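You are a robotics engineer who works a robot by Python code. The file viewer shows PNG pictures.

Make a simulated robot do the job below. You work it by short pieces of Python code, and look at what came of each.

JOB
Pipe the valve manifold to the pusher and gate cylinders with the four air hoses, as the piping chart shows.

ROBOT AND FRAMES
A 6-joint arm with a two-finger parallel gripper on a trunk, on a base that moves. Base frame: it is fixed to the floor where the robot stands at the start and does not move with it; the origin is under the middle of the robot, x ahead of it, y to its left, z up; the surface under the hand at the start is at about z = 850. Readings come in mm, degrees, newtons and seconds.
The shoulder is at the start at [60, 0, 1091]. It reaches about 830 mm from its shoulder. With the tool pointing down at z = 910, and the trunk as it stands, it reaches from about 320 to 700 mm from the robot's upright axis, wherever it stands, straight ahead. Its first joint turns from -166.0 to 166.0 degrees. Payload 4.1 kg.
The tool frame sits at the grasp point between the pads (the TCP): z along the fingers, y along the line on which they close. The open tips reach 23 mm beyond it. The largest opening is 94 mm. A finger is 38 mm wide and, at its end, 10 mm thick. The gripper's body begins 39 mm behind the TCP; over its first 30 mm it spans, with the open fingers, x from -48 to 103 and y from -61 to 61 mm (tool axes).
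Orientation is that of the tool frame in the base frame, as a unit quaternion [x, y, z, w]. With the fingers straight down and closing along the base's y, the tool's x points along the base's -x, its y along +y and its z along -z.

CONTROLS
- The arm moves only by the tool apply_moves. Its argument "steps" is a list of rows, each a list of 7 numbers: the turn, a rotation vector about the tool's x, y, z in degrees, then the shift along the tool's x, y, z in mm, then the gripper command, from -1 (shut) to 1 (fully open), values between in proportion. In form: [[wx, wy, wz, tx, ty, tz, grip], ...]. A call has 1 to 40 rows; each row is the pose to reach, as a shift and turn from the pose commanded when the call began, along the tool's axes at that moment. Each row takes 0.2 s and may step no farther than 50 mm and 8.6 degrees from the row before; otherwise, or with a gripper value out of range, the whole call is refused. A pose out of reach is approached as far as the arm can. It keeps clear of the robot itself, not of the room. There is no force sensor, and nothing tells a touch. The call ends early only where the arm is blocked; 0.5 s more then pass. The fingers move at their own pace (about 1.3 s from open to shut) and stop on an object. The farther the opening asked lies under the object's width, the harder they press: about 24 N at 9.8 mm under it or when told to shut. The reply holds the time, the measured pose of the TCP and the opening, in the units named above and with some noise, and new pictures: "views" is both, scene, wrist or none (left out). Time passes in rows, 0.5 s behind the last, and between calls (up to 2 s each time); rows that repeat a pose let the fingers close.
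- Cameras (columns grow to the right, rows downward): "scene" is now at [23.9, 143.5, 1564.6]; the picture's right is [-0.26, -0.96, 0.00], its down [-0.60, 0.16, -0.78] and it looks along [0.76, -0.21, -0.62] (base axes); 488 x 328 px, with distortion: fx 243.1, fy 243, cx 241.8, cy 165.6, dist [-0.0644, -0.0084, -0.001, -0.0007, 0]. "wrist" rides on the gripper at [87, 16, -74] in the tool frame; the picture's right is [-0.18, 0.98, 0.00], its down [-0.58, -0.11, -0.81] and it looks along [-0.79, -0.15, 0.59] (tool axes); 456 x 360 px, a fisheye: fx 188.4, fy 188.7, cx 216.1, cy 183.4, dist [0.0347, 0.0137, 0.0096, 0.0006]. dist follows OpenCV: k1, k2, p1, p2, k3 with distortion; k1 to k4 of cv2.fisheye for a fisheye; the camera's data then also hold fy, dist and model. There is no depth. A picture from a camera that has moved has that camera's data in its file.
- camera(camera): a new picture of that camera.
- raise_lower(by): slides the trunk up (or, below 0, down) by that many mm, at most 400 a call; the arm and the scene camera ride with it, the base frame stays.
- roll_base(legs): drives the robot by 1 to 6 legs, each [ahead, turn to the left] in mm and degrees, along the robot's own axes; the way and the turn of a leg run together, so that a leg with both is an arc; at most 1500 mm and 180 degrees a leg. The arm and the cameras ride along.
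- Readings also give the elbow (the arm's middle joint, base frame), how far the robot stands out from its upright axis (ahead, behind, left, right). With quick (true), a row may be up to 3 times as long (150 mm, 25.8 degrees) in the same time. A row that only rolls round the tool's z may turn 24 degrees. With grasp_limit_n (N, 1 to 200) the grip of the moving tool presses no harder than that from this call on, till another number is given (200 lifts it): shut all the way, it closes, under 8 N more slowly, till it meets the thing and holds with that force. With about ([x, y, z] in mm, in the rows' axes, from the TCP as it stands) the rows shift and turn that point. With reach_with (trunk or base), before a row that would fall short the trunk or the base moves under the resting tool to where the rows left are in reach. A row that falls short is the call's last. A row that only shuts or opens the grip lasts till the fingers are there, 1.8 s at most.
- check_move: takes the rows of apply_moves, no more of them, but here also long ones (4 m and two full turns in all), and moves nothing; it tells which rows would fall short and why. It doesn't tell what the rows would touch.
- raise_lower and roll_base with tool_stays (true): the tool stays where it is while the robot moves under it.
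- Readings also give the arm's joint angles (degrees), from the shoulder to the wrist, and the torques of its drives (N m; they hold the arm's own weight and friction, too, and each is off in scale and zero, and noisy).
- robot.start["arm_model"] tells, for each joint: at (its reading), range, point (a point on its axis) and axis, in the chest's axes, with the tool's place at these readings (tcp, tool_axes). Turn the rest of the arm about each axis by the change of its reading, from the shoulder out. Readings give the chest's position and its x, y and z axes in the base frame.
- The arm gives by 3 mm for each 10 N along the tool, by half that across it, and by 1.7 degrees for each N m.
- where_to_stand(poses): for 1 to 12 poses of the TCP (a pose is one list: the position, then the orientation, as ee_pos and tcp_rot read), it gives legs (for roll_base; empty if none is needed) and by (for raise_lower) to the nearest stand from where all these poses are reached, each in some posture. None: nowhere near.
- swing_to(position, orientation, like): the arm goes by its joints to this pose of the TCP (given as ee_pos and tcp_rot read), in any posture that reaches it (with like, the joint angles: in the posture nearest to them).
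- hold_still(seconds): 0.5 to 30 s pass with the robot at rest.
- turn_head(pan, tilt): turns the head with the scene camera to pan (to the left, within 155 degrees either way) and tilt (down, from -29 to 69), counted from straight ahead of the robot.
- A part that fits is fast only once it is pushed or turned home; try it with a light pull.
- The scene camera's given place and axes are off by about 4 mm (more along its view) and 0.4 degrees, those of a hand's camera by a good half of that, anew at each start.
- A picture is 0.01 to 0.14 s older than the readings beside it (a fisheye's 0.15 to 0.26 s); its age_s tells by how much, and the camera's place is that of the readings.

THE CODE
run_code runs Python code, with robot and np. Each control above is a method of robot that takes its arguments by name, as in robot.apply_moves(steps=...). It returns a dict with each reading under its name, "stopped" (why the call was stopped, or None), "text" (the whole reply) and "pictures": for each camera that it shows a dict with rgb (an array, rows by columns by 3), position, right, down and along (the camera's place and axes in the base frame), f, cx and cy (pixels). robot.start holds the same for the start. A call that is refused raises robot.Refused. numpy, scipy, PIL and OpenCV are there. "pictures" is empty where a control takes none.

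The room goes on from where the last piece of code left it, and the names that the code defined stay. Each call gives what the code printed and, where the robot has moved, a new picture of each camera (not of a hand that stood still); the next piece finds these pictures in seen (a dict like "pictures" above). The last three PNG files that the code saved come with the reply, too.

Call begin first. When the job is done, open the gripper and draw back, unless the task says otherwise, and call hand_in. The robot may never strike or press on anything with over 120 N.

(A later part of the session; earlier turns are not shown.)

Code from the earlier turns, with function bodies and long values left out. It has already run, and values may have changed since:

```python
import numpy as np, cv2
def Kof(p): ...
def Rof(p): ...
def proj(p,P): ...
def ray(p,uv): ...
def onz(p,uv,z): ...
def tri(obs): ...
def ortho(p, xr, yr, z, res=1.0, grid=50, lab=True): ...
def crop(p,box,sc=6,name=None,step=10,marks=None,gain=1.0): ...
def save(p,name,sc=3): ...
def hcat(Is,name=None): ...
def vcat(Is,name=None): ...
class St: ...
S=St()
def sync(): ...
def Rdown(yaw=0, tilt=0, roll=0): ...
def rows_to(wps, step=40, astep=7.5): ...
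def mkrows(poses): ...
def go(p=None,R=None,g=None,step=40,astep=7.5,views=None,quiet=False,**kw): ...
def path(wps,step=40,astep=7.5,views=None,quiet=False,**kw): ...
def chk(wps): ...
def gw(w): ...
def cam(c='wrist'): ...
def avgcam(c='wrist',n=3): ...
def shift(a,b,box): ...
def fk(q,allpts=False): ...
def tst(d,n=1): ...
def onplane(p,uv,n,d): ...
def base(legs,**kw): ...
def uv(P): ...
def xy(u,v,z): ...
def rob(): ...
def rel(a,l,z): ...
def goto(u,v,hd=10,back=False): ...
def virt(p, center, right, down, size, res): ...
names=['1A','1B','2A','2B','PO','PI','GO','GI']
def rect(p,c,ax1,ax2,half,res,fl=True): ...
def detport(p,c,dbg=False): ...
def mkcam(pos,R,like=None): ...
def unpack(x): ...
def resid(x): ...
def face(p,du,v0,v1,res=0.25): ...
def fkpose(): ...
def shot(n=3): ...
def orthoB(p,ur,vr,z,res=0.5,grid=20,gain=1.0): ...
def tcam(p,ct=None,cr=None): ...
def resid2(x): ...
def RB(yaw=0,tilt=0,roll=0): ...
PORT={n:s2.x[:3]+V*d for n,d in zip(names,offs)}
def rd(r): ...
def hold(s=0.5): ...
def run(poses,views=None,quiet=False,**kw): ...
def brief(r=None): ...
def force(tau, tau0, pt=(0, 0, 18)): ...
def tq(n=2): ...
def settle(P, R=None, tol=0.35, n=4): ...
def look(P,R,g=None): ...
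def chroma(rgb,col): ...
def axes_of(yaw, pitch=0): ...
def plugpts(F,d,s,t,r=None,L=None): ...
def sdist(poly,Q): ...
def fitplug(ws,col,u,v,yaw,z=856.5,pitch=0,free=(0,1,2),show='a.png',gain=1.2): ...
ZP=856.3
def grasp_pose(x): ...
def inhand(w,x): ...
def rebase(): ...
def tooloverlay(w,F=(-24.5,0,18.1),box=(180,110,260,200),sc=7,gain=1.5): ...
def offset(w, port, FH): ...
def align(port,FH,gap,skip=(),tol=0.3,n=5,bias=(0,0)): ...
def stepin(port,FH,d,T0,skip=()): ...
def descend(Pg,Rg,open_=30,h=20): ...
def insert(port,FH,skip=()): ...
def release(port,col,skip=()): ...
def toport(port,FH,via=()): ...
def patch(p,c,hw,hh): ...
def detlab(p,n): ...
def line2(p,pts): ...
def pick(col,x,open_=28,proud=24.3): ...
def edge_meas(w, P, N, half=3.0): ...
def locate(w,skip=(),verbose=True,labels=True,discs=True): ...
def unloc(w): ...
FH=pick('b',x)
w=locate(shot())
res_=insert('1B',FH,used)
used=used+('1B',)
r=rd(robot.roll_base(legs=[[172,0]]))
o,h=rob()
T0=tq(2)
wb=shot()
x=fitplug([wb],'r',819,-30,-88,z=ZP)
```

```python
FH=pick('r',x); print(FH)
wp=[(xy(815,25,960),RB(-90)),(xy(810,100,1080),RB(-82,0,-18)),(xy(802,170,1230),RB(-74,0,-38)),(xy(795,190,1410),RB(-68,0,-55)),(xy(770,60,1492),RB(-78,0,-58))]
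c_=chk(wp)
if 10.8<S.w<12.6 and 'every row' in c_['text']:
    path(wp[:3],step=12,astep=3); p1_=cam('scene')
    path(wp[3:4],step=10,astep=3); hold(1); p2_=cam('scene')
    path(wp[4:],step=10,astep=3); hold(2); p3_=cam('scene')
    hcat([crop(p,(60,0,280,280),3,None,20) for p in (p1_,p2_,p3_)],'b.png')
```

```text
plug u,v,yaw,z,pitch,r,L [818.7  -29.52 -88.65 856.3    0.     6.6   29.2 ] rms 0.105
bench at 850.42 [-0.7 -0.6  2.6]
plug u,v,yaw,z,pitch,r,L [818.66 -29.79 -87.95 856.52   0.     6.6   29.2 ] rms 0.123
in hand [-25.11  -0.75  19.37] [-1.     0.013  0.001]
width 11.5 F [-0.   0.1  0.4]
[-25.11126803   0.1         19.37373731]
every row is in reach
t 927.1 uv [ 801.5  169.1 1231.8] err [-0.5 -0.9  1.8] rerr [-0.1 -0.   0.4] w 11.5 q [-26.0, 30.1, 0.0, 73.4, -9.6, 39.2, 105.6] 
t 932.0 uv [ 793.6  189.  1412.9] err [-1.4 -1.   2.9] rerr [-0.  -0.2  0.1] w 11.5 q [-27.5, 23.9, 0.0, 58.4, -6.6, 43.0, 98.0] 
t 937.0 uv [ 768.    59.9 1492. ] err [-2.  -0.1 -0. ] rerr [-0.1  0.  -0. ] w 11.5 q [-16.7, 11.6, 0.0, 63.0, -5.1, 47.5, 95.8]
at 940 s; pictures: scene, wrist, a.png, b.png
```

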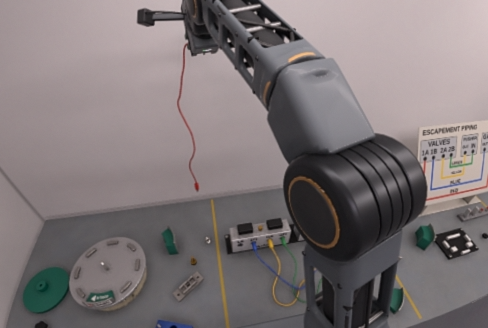

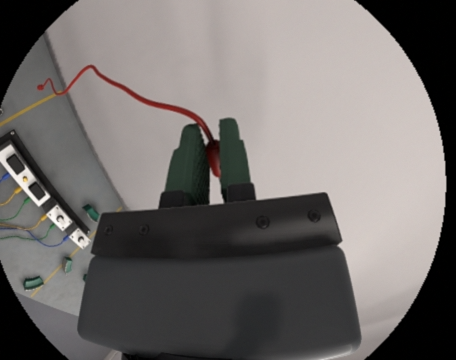

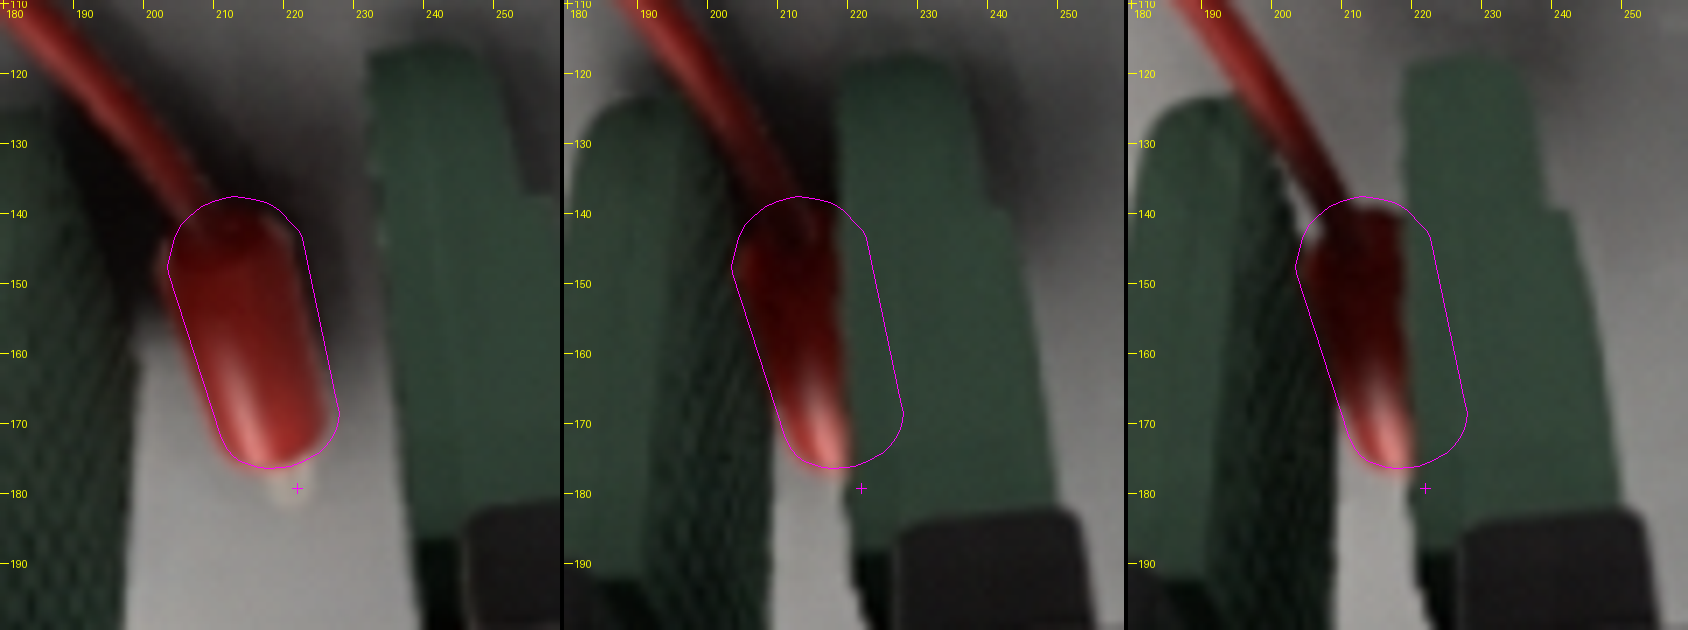

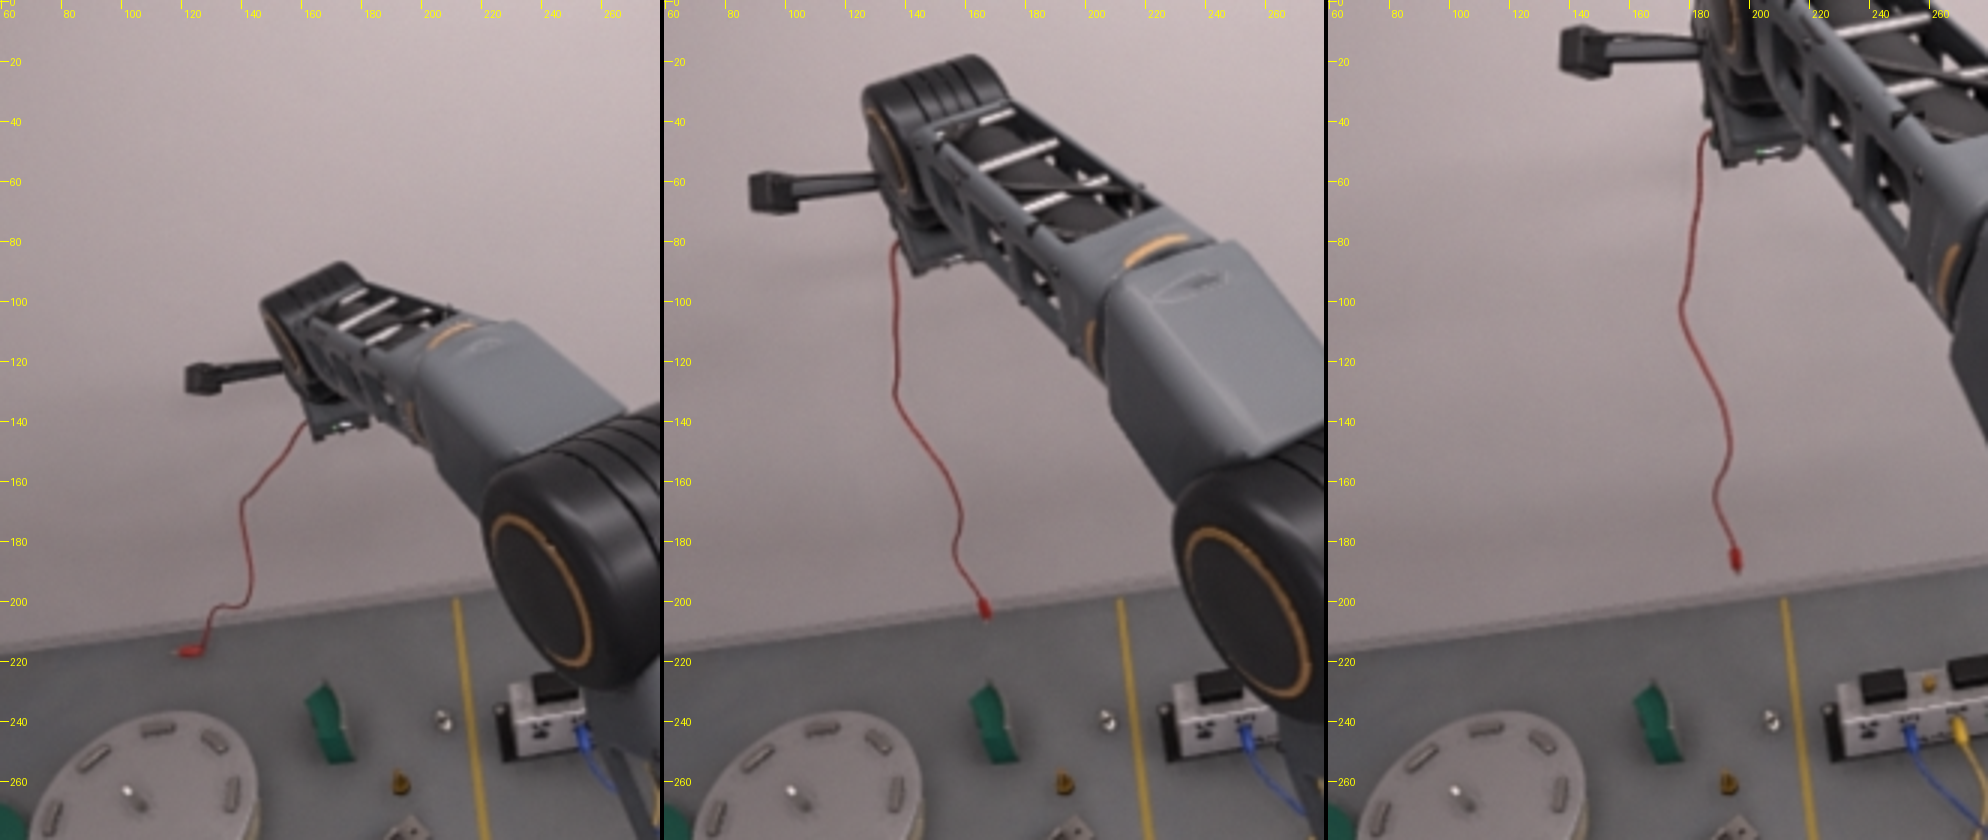

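```python
r=rd(robot.roll_base(legs=[[-170,0]])); o,h=rob(); print(uv(o),h,r['stopped']); hold(); rebase()
wp=[(xy(490,30,1475),RB(-75,0,-35)),(xy(465,15,1412),RB(-80,0,-10))]; chk(wp)
path(wp,step=10,astep=3,quiet=True); hold(4); p0_=cam('scene')
path([(xy(465,-20,1365),RB(-85,0,-5)),(xy(465,-90,1320),RB(-90)),(xy(470,-250,1200),RB(-90)),(xy(490,-370,1060),RB(-90))],step=12,astep=3); rebase()
toport('GI',FH,[(xy(510,-395,1000),RB(-45)),(xy(525,-408,955),RB(-5))])
w=locate(shot()); print(offset(w,'GI',FH)); crop(w,(60,60,400,215),5,'b.png',20,proj(w,[PORT[n] for n in names]),1.4); tooloverlay(w,FH,gain=2.2).save('c.png')
crop(cam('scene'),(170,150,400,300),6,'a.png',20)
```

```text
[ -3.08083976 -90.03281861   0.        ] 9.5 None
every row is in reach
t 962.6 uv [ 489.9 -370.3 1062. ] err [-0.1 -0.3  2. ] rerr [-0.3 -0.3  0.2] w 11.5 q [32.3, 37.0, 0.0, 85.6, -0.1, 57.0, 57.4] 
  marks ['LPO'] {'GI': 11, 'GO': 13, 'PI': 7, 'PO': 1, 'bot': 27, 's3': 6, 's4': 6} corr [-0.18 -0.21 -0.56] sd [0.22 0.12 0.18] chi 0.46
(array([-19.87490031,   0.24437544,  -0.46803786]), array([ 0.13436412, -0.41277386]))
at 970 s; pictures: scene, wrist, b.png, c.png, a.png
```

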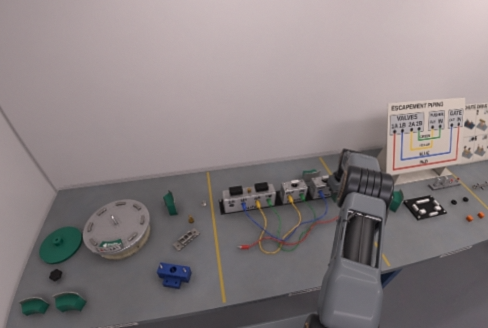

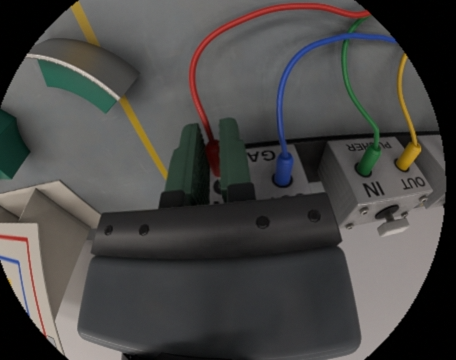

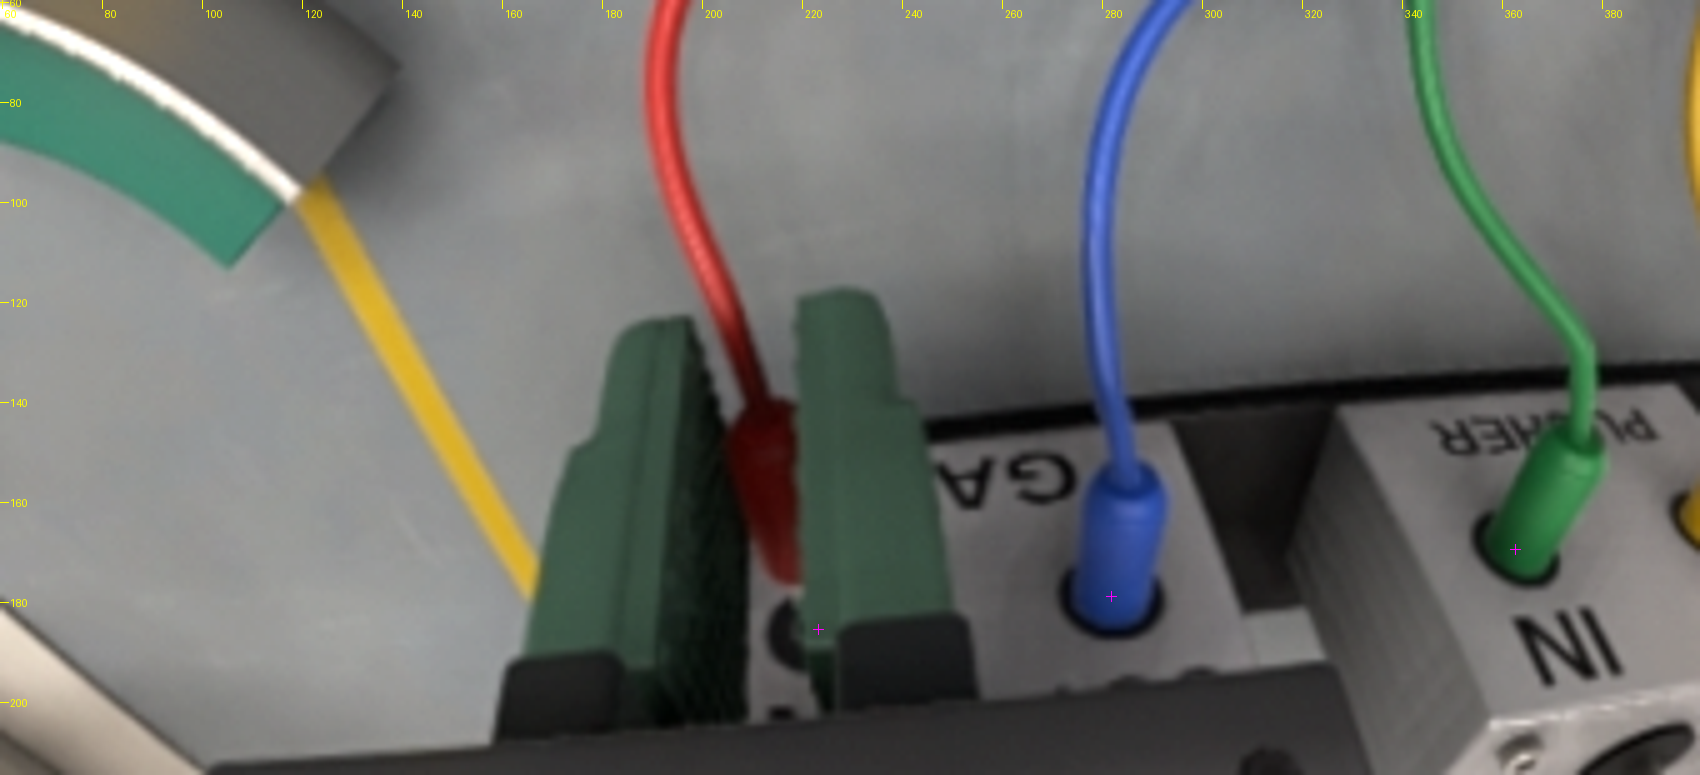

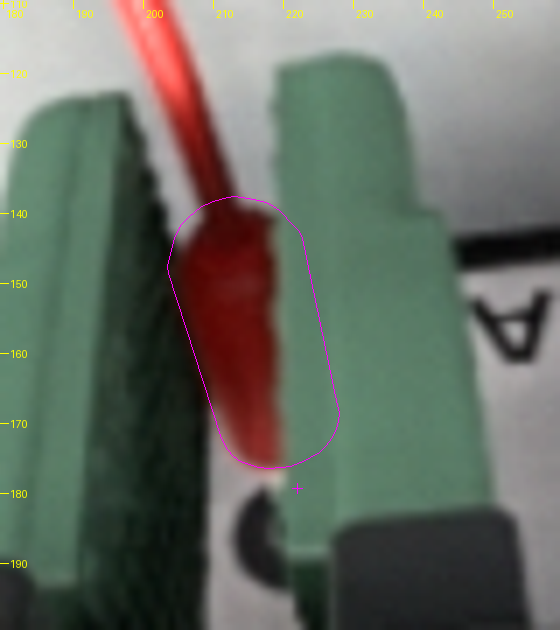

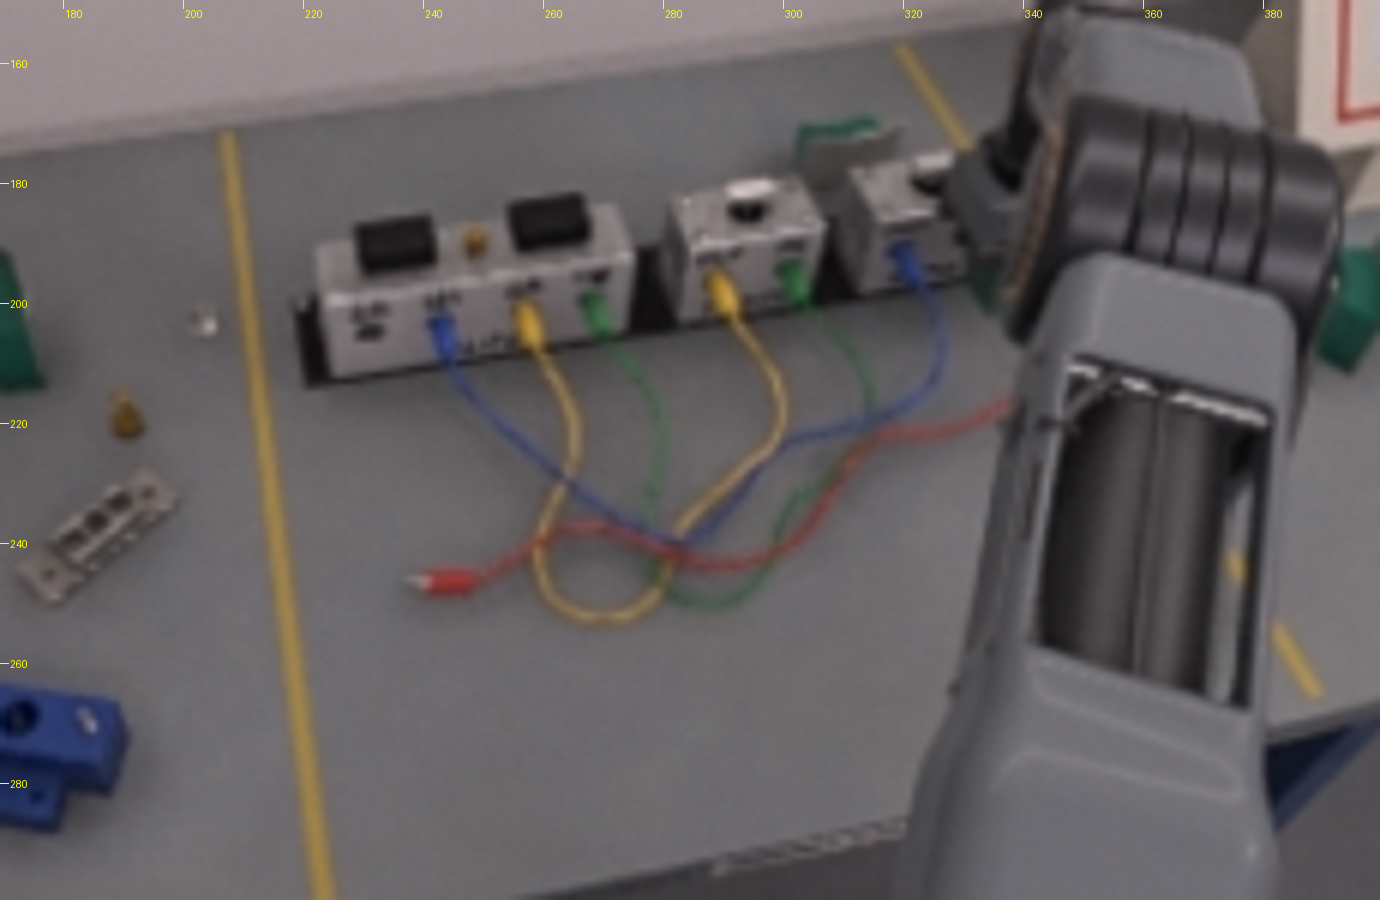

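```python
BIAS=(-0.42,0.0)
res_=insert('GI',FH,used)
if res_ is True: release('GI','r',used)
```

```text
off [-19.88   0.25  -0.47] ang [ 0.13 -0.41]
  off [-16.96   0.72  -0.24] ang [ 0.19 -0.5 ]
  off [-16.19  -1.71  -0.32] ang [-0.34 -0.05]
  off [-15.89   0.16  -0.6 ] ang [-0.32 -0.02]
  off [-15.85   0.14   0.25] ang [-0.3   0.05]
  off [-14.21  -0.57   0.24] ang [-0.3  -0.06] F [ 0.1 -0.  -0.1] w 11.5
  off [-14.23  -0.58   0.27] ang [-0.3  -0.07] F [ 0.  -0.  -0.2] w 11.5
  off [-13.19  -0.68   0.12] ang [-0.32 -0.05] F [-0.  -0.1 -0.2] w 11.5
  off [-12.03   0.05  -0.06] ang [-0.3  -0.02] F [ 0.1 -0.  -0.1] w 11.5
  off [-10.96   0.02  -0.62] ang [-0.25 -0.03] F [-0.2 -0.  -0.5] w 11.5
  off [-11.15  -0.11  -0.07] ang [-0.29 -0.27] F [-1.9  0.1 -2.1] w 11.5
  off [-9.19 -0.28 -1.17] ang [-0.17 -0.16] F [-1.7  0.6 -2.5] w 11.5
  off [-8.37 -0.29 -0.95] ang [-0.13 -0.15] F [-3.3  1.  -3.5] w 11.5
  off [-5.79 -0.35 -1.08] ang [ 0.03 -0.11] F [-4.   2.9 -2.8] w 11.5
  off [-4.99 -0.33 -1.17] ang [ 0.03 -0.1 ] F [-5.4  1.8 -1.9] w 11.5
  off [-4.27 -0.2  -1.52] ang [ 0.01 -0.08] F [-7.1  0.4 -0.6] w 11.5
  off [-3.47 -0.19 -1.65] ang [ 0.08 -0.06] F [-9.   0.4  1.3] w 11.5
  off [-2.98 -0.26 -1.34] ang [ 0.07 -0.35] F [-11.1   1.3  -0.8] w 11.5
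  off [-0.22 -0.37 -1.02] ang [-0.05  0.01] F [-6.9  0.9 -1. ] w 11.5
  off [ 1.03 -0.27 -1.49] ang [ 0.11 -0.05] F [-9.6  1.2  1.3] w 11.5
  off [ 0.91 -0.33 -1.33] ang [ 0.1  -0.24] F [-12.4   1.6  -0.9] w 11.5
  off [ 0.93 -0.34 -1.32] ang [ 0.12 -0.34] F [-14.5   1.7  -0.6] w 11.5
end of push [ 0.93 -0.34 -1.32] [-14.5   1.7  -0.6]
  off [ 0.76 -0.36 -1.17] ang [ 0.01 -0.35] F [-12.8   1.3  -0.9] w 11.5
  off [ 0.65 -0.36 -1.06] ang [-0.08 -0.01] F [-6.4 -0.5 -1.3] w 11.5
  off [ 0.73 -0.28 -1.25] ang [-0.16  0.33] F [-2.2 -2.5  0.3] w 11.5
  off [ 0.48 -0.32 -0.86] ang [-0.16  0.37] F [-1.8 -2.   0.9] w 11.5
  off [ 0.65 -0.3  -1.1 ] ang [-0.05  0.41] F [ 2.  -1.2 -0.3] w 11.5
  off [ 0.54 -0.31 -1.02] ang [-0.1   0.53] F [ 4.6 -1.3  0. ] w 11.5
pull 4.6 moved -0.38
  off [ 0.34 -0.33 -0.83] ang [-0.12  0.51] F [ 2.6 -0.6 -0.2] w 11.4
SEATED
plug u,v,yaw,z,pitch,r,L [ 606.26 -410.59   -1.06  899.47    0.      6.6    29.2 ] rms 0.117
plug front minus port [ 1.55 -0.09]
at 1011 s; pictures: scene, wrist, b.png
```

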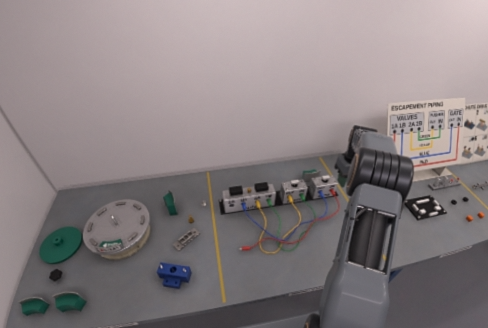

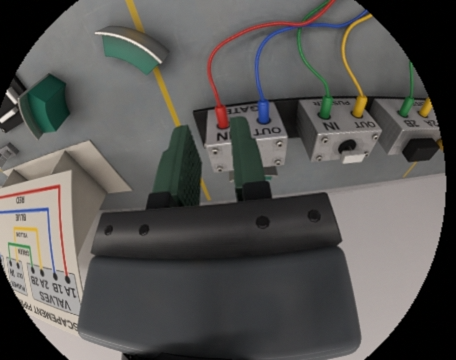

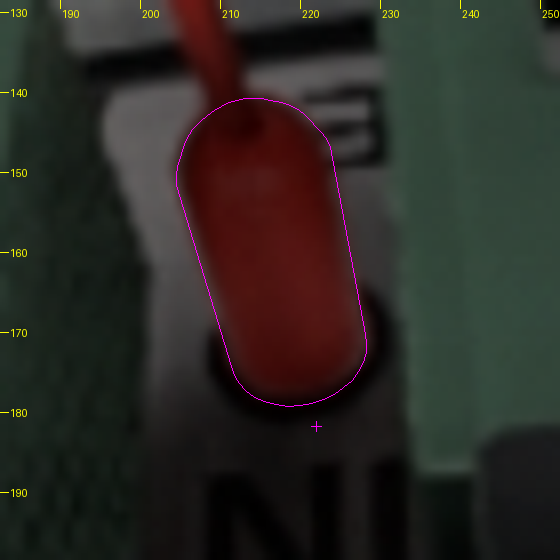

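```python
used=used+('GI',); BIAS=(-0.42,0.15)
P=uv(onz(seen['scene'],[(241,247.5),(250,247)],856)); print(P.round())
go(xy(470,-170,1040),RB(40),gw(40),quiet=True)
wa=look(xy(P[0,0]+5,P[0,1]+10,980),RB(85)); orthoB(wa,(P[0,0]-70,P[0,0]+70),(P[0,1]-90,P[0,1]+60),855,0.14,10).save('a.png')
```

```text
[[445. -13. 856.]
 [441. -44. 856.]]
at 1015 s; pictures: scene, wrist, a.png
```

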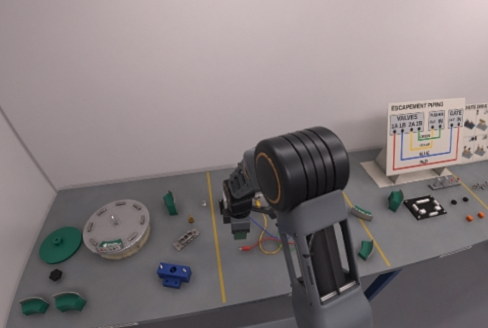

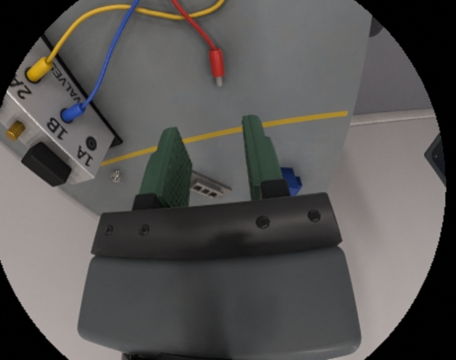

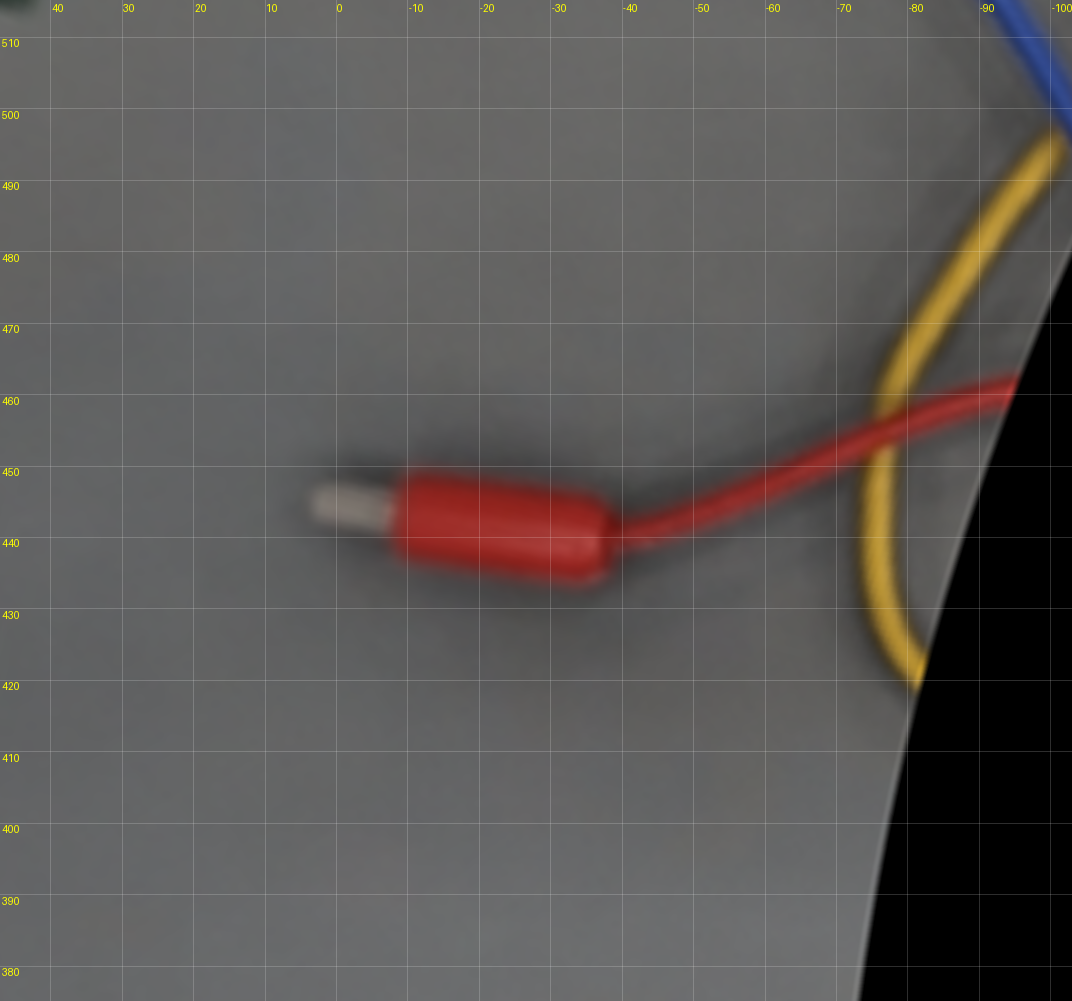

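```python
go(xy(441,-32,920),RB(82),step=12,quiet=True); hold(); wb=shot()
x=fitplug([wb],'r',443.5,-11,82,z=ZP,show=None)
FH=pick('r',x); print(FH)
toport('1A',FH,[(xy(470,-30,935),RB(60)),(xy(505,-12,935),RB(15))])
w=locate(shot()); print(offset(w,'1A',FH)); crop(w,(0,30,400,215),4,'b.png',20,proj(w,[PORT[n] for n in names]),1.4); tooloverlay(w,FH,gain=2.2).save('c.png')
```

```text
plug u,v,yaw,z,pitch,r,L [443.44 -10.31  82.23 856.3    0.     6.6   29.2 ] rms 0.069
plug u,v,yaw,z,pitch,r,L [442.59 -10.75  82.08 856.3    0.     6.6   29.2 ] rms 0.123
bench at 849.78 [-0.2 -2.9  2.1]
plug u,v,yaw,z,pitch,r,L [443.24 -10.5   82.33 855.88   0.     6.6   29.2 ] rms 0.135
in hand [-23.19   2.04  17.36] [-1.     0.009 -0.002]
width 11.3 F [ 0.3 -0.2  0.1]
[-23.19497035   0.1         17.36435516]
  marks [] {'1A': 11, '2A': 7, '2B': 8, 'PO': 2, 'bot': 18, 's0': 6} corr [0.53 1.1  0.15] sd [0.2  0.11 0.17] chi 0.52
(array([-20.53916555,  -0.76092921,  -0.8166023 ]), array([-0.08844356,  0.02989727]))
at 1041 s; pictures: scene, wrist, a.png, b.png, c.png
```

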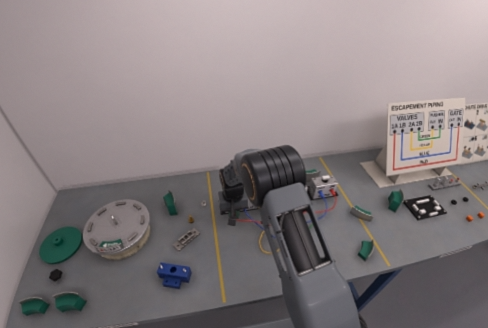

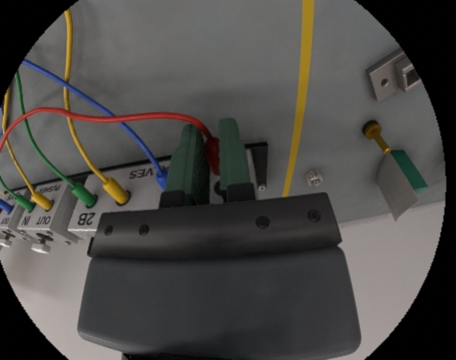

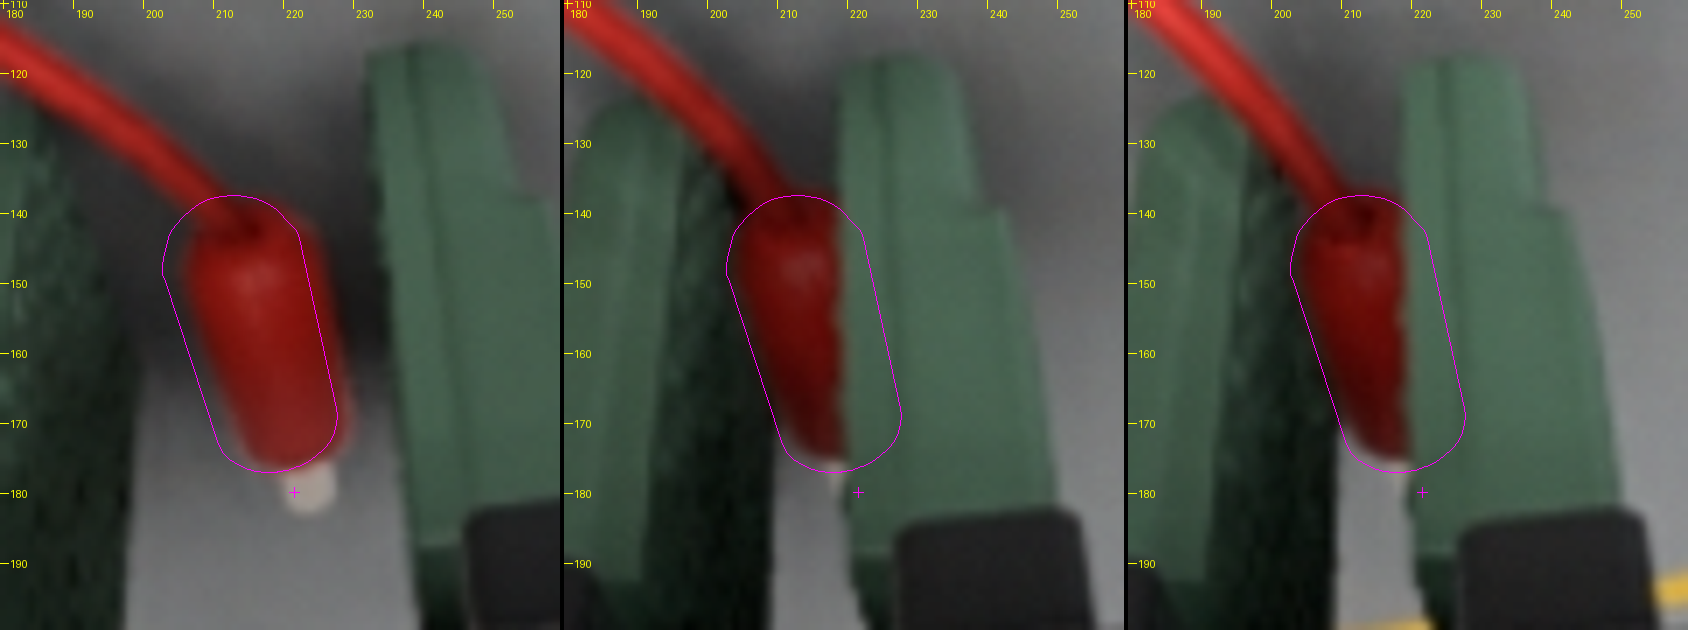

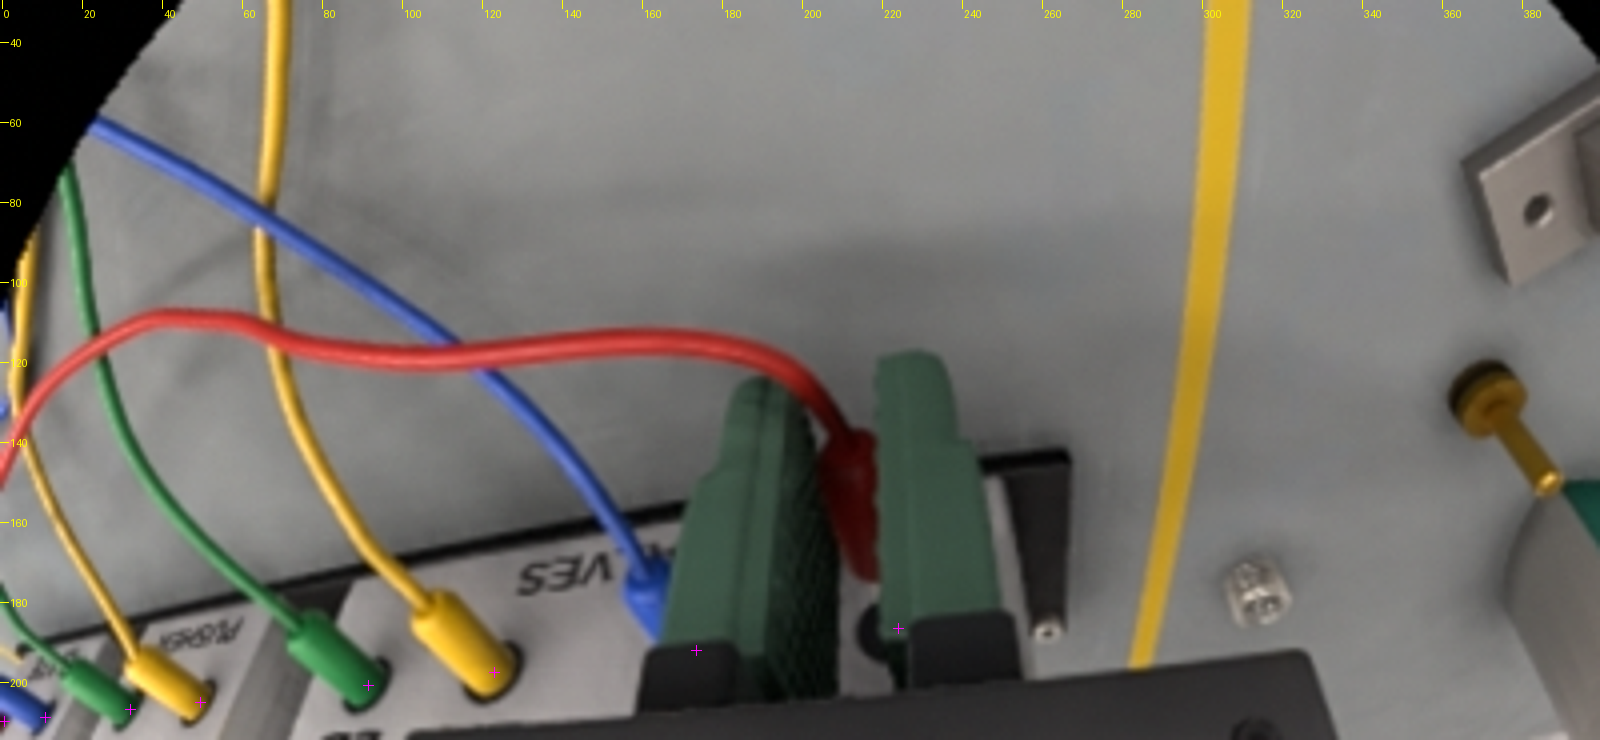

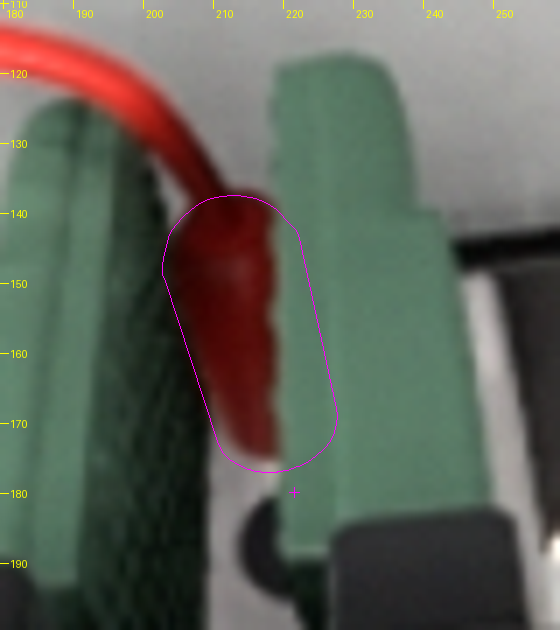

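```python
FH=np.array([-22.0,0.1,17.7])
res_=insert('1A',FH,used)
tooloverlay(shot(),FH,gain=2.2).save('c.png')
```

```text
off [-21.76  -0.76  -1.14] ang [-0.08  0.03]
  off [-16.81  -0.56   0.89] ang [-0.03  0.12]
  off [-16.86  -0.55  -0.3 ] ang [0.   0.11]
  off [-16.67  -0.53   0.57] ang [-0.05  0.13]
  off [-14.91   0.17   0.44] ang [-0.01  0.03] F [ 0.2  0.  -0.1] w 11.3
  off [-13.28   0.07  -0.27] ang [-0.06  0.04] F [ 0.   0.  -0.3] w 11.3
  off [-12.63  -0.99   0.76] ang [-0.    0.04] F [ 0.2  0.  -0.6] w 11.3
  off [-12.31  -0.07   0.53] ang [-0.02  0.04] F [-0.  -0.1 -0.2] w 11.3
  off [-11.41  -0.15   0.3 ] ang [-0.02  0.12] F [-0.1 -0.  -0.5] w 11.3
  off [-9.77 -0.81 -0.19] ang [-0.04 -0.06] F [-1.5 -0.6 -1.5] w 11.3
  off [-9.07 -0.89 -0.18] ang [-0.   -0.07] F [-2.4  0.1 -0.8] w 11.3
  off [-7.21 -0.91 -0.12] ang [ 0.1 -0.1] F [-3.1  1.2 -1.1] w 11.3
  off [-5.78 -0.9  -0.26] ang [0.09 0.01] F [-4.   0.9  1.2] w 11.3
  off [-5.46 -0.84 -0.3 ] ang [0.07 0.01] F [-5.   0.7  1. ] w 11.3
  off [-4.92 -0.84 -0.26] ang [-0.03 -0.3 ] F [-6.4 -0.9 -1.3] w 11.3
  off [-3.74 -0.93 -0.16] ang [ 0.11 -0.56] F [-9.3  1.1 -1.8] w 11.3
  off [-1.49 -0.89 -0.21] ang [ 0.02 -0.28] F [-8.1  0.1  0.5] w 11.3
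  off [ 0.47 -0.88 -0.32] ang [-0.02 -0.28] F [-8.2 -0.2  1. ] w 11.3
  off [ 0.68 -0.85 -0.36] ang [-0.06 -0.35] F [-10.2  -0.7   1.5] w 11.3
  off [ 0.66 -0.85 -0.33] ang [-0.04 -0.44] F [-12.6  -0.5   1.3] w 11.3
  off [ 0.64 -0.83 -0.37] ang [ 0.03 -0.76] F [-16.    0.6  -0.6] w 11.3
end of push [ 0.64 -0.83 -0.37] [-16.    0.6  -0.6]
  off [ 0.73 -0.86 -0.31] ang [-0.03 -0.56] F [-12.8  -0.    1. ] w 11.3
  off [ 0.63 -0.88 -0.28] ang [ 0.02 -0.09] F [-5.7  0.8  0.7] w 11.3
  off [ 0.64 -0.84 -0.3 ] ang [-0.03  0.12] F [-1.1  0.5  0.7] w 11.3
  off [ 0.66 -0.9  -0.28] ang [0.04 0.13] F [ 2.7  1.7 -1.2] w 11.3
  off [ 0.59 -0.84 -0.38] ang [-0.07  0.42] F [ 3.7 -0.2  1.3] w 11.3
pull 3.7 moved -0.04
  off [ 0.64 -0.84 -0.33] ang [-0.07  0.1 ] F [ 0.6 -0.3  0.1] w 11.3
SEATED
at 1072 s; pictures: scene, wrist, c.png
```

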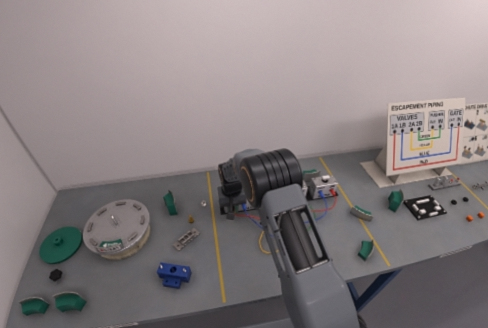

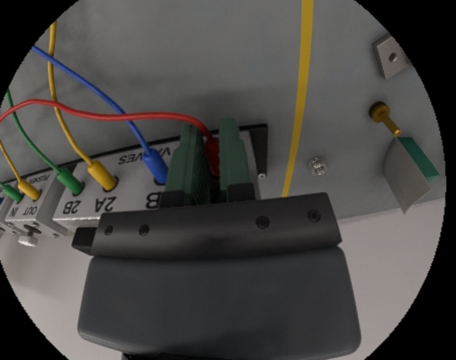

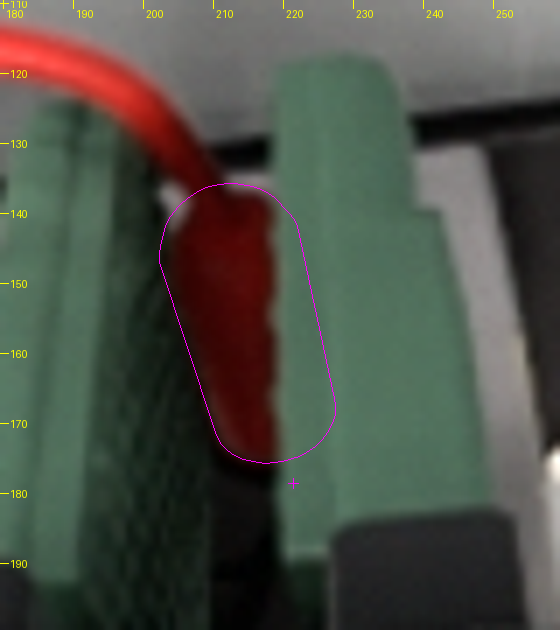

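```python
release('1A','r',used); used=used+('1A',)
go(xy(540,-200,1090),RB(0,18),gw(94),quiet=True); hold(); wt=locate(shot())
orthoB(wt,(330,680),(-520,100),860,0.36,50).save('a.png')
ins=[]
for v in (-75,-320):
    go(xy(545,v,1000),RB(0,0),quiet=True); hold(); ins.append(locate(shot()))
vcat([crop(w,(90,70,340,190),7,None,0,gain=1.3).rotate(180) for w in ins],'c.png')
```

```text
plug u,v,yaw,z,pitch,r,L [606.13  -0.91  -0.45 899.47   0.     6.6   29.2 ] rms 0.134
plug front minus port [ 1.42 -0.41]
numpy/_core/fromnumeric.py:3860: RuntimeWarning: Mean of empty slice.
  return _methods._mean(a, axis=axis, dtype=dtype,
numpy/_core/_methods.py:144: RuntimeWarning: invalid value encountered in scalar divide
  ret = ret.dtype.type(ret / rcount)
  marks [] {} corr [0. 0. 0.] sd [1.2 1.2 1.2] chi nan
  marks ['L1B', 'L2A'] {'1B': 1, '2B': 2, 'PI': 1, 's1': 1} corr [ 0.31  0.91 -0.16] sd [0.37 0.19 0.38] chi 0.46
  marks ['LPI', 'LGO'] {'1A': 1, '1B': 4, '2A': 1, '2B': 4, 'GI': 4, 'GO': 4, 's1': 4, 's2': 1, 's3': 6, 's4': 6} corr [-0.04  0.95 -0.26] sd [0.23 0.17 0.21] chi 0.48
at 1083 s; pictures: scene, wrist, b.png, a.png, c.png
```

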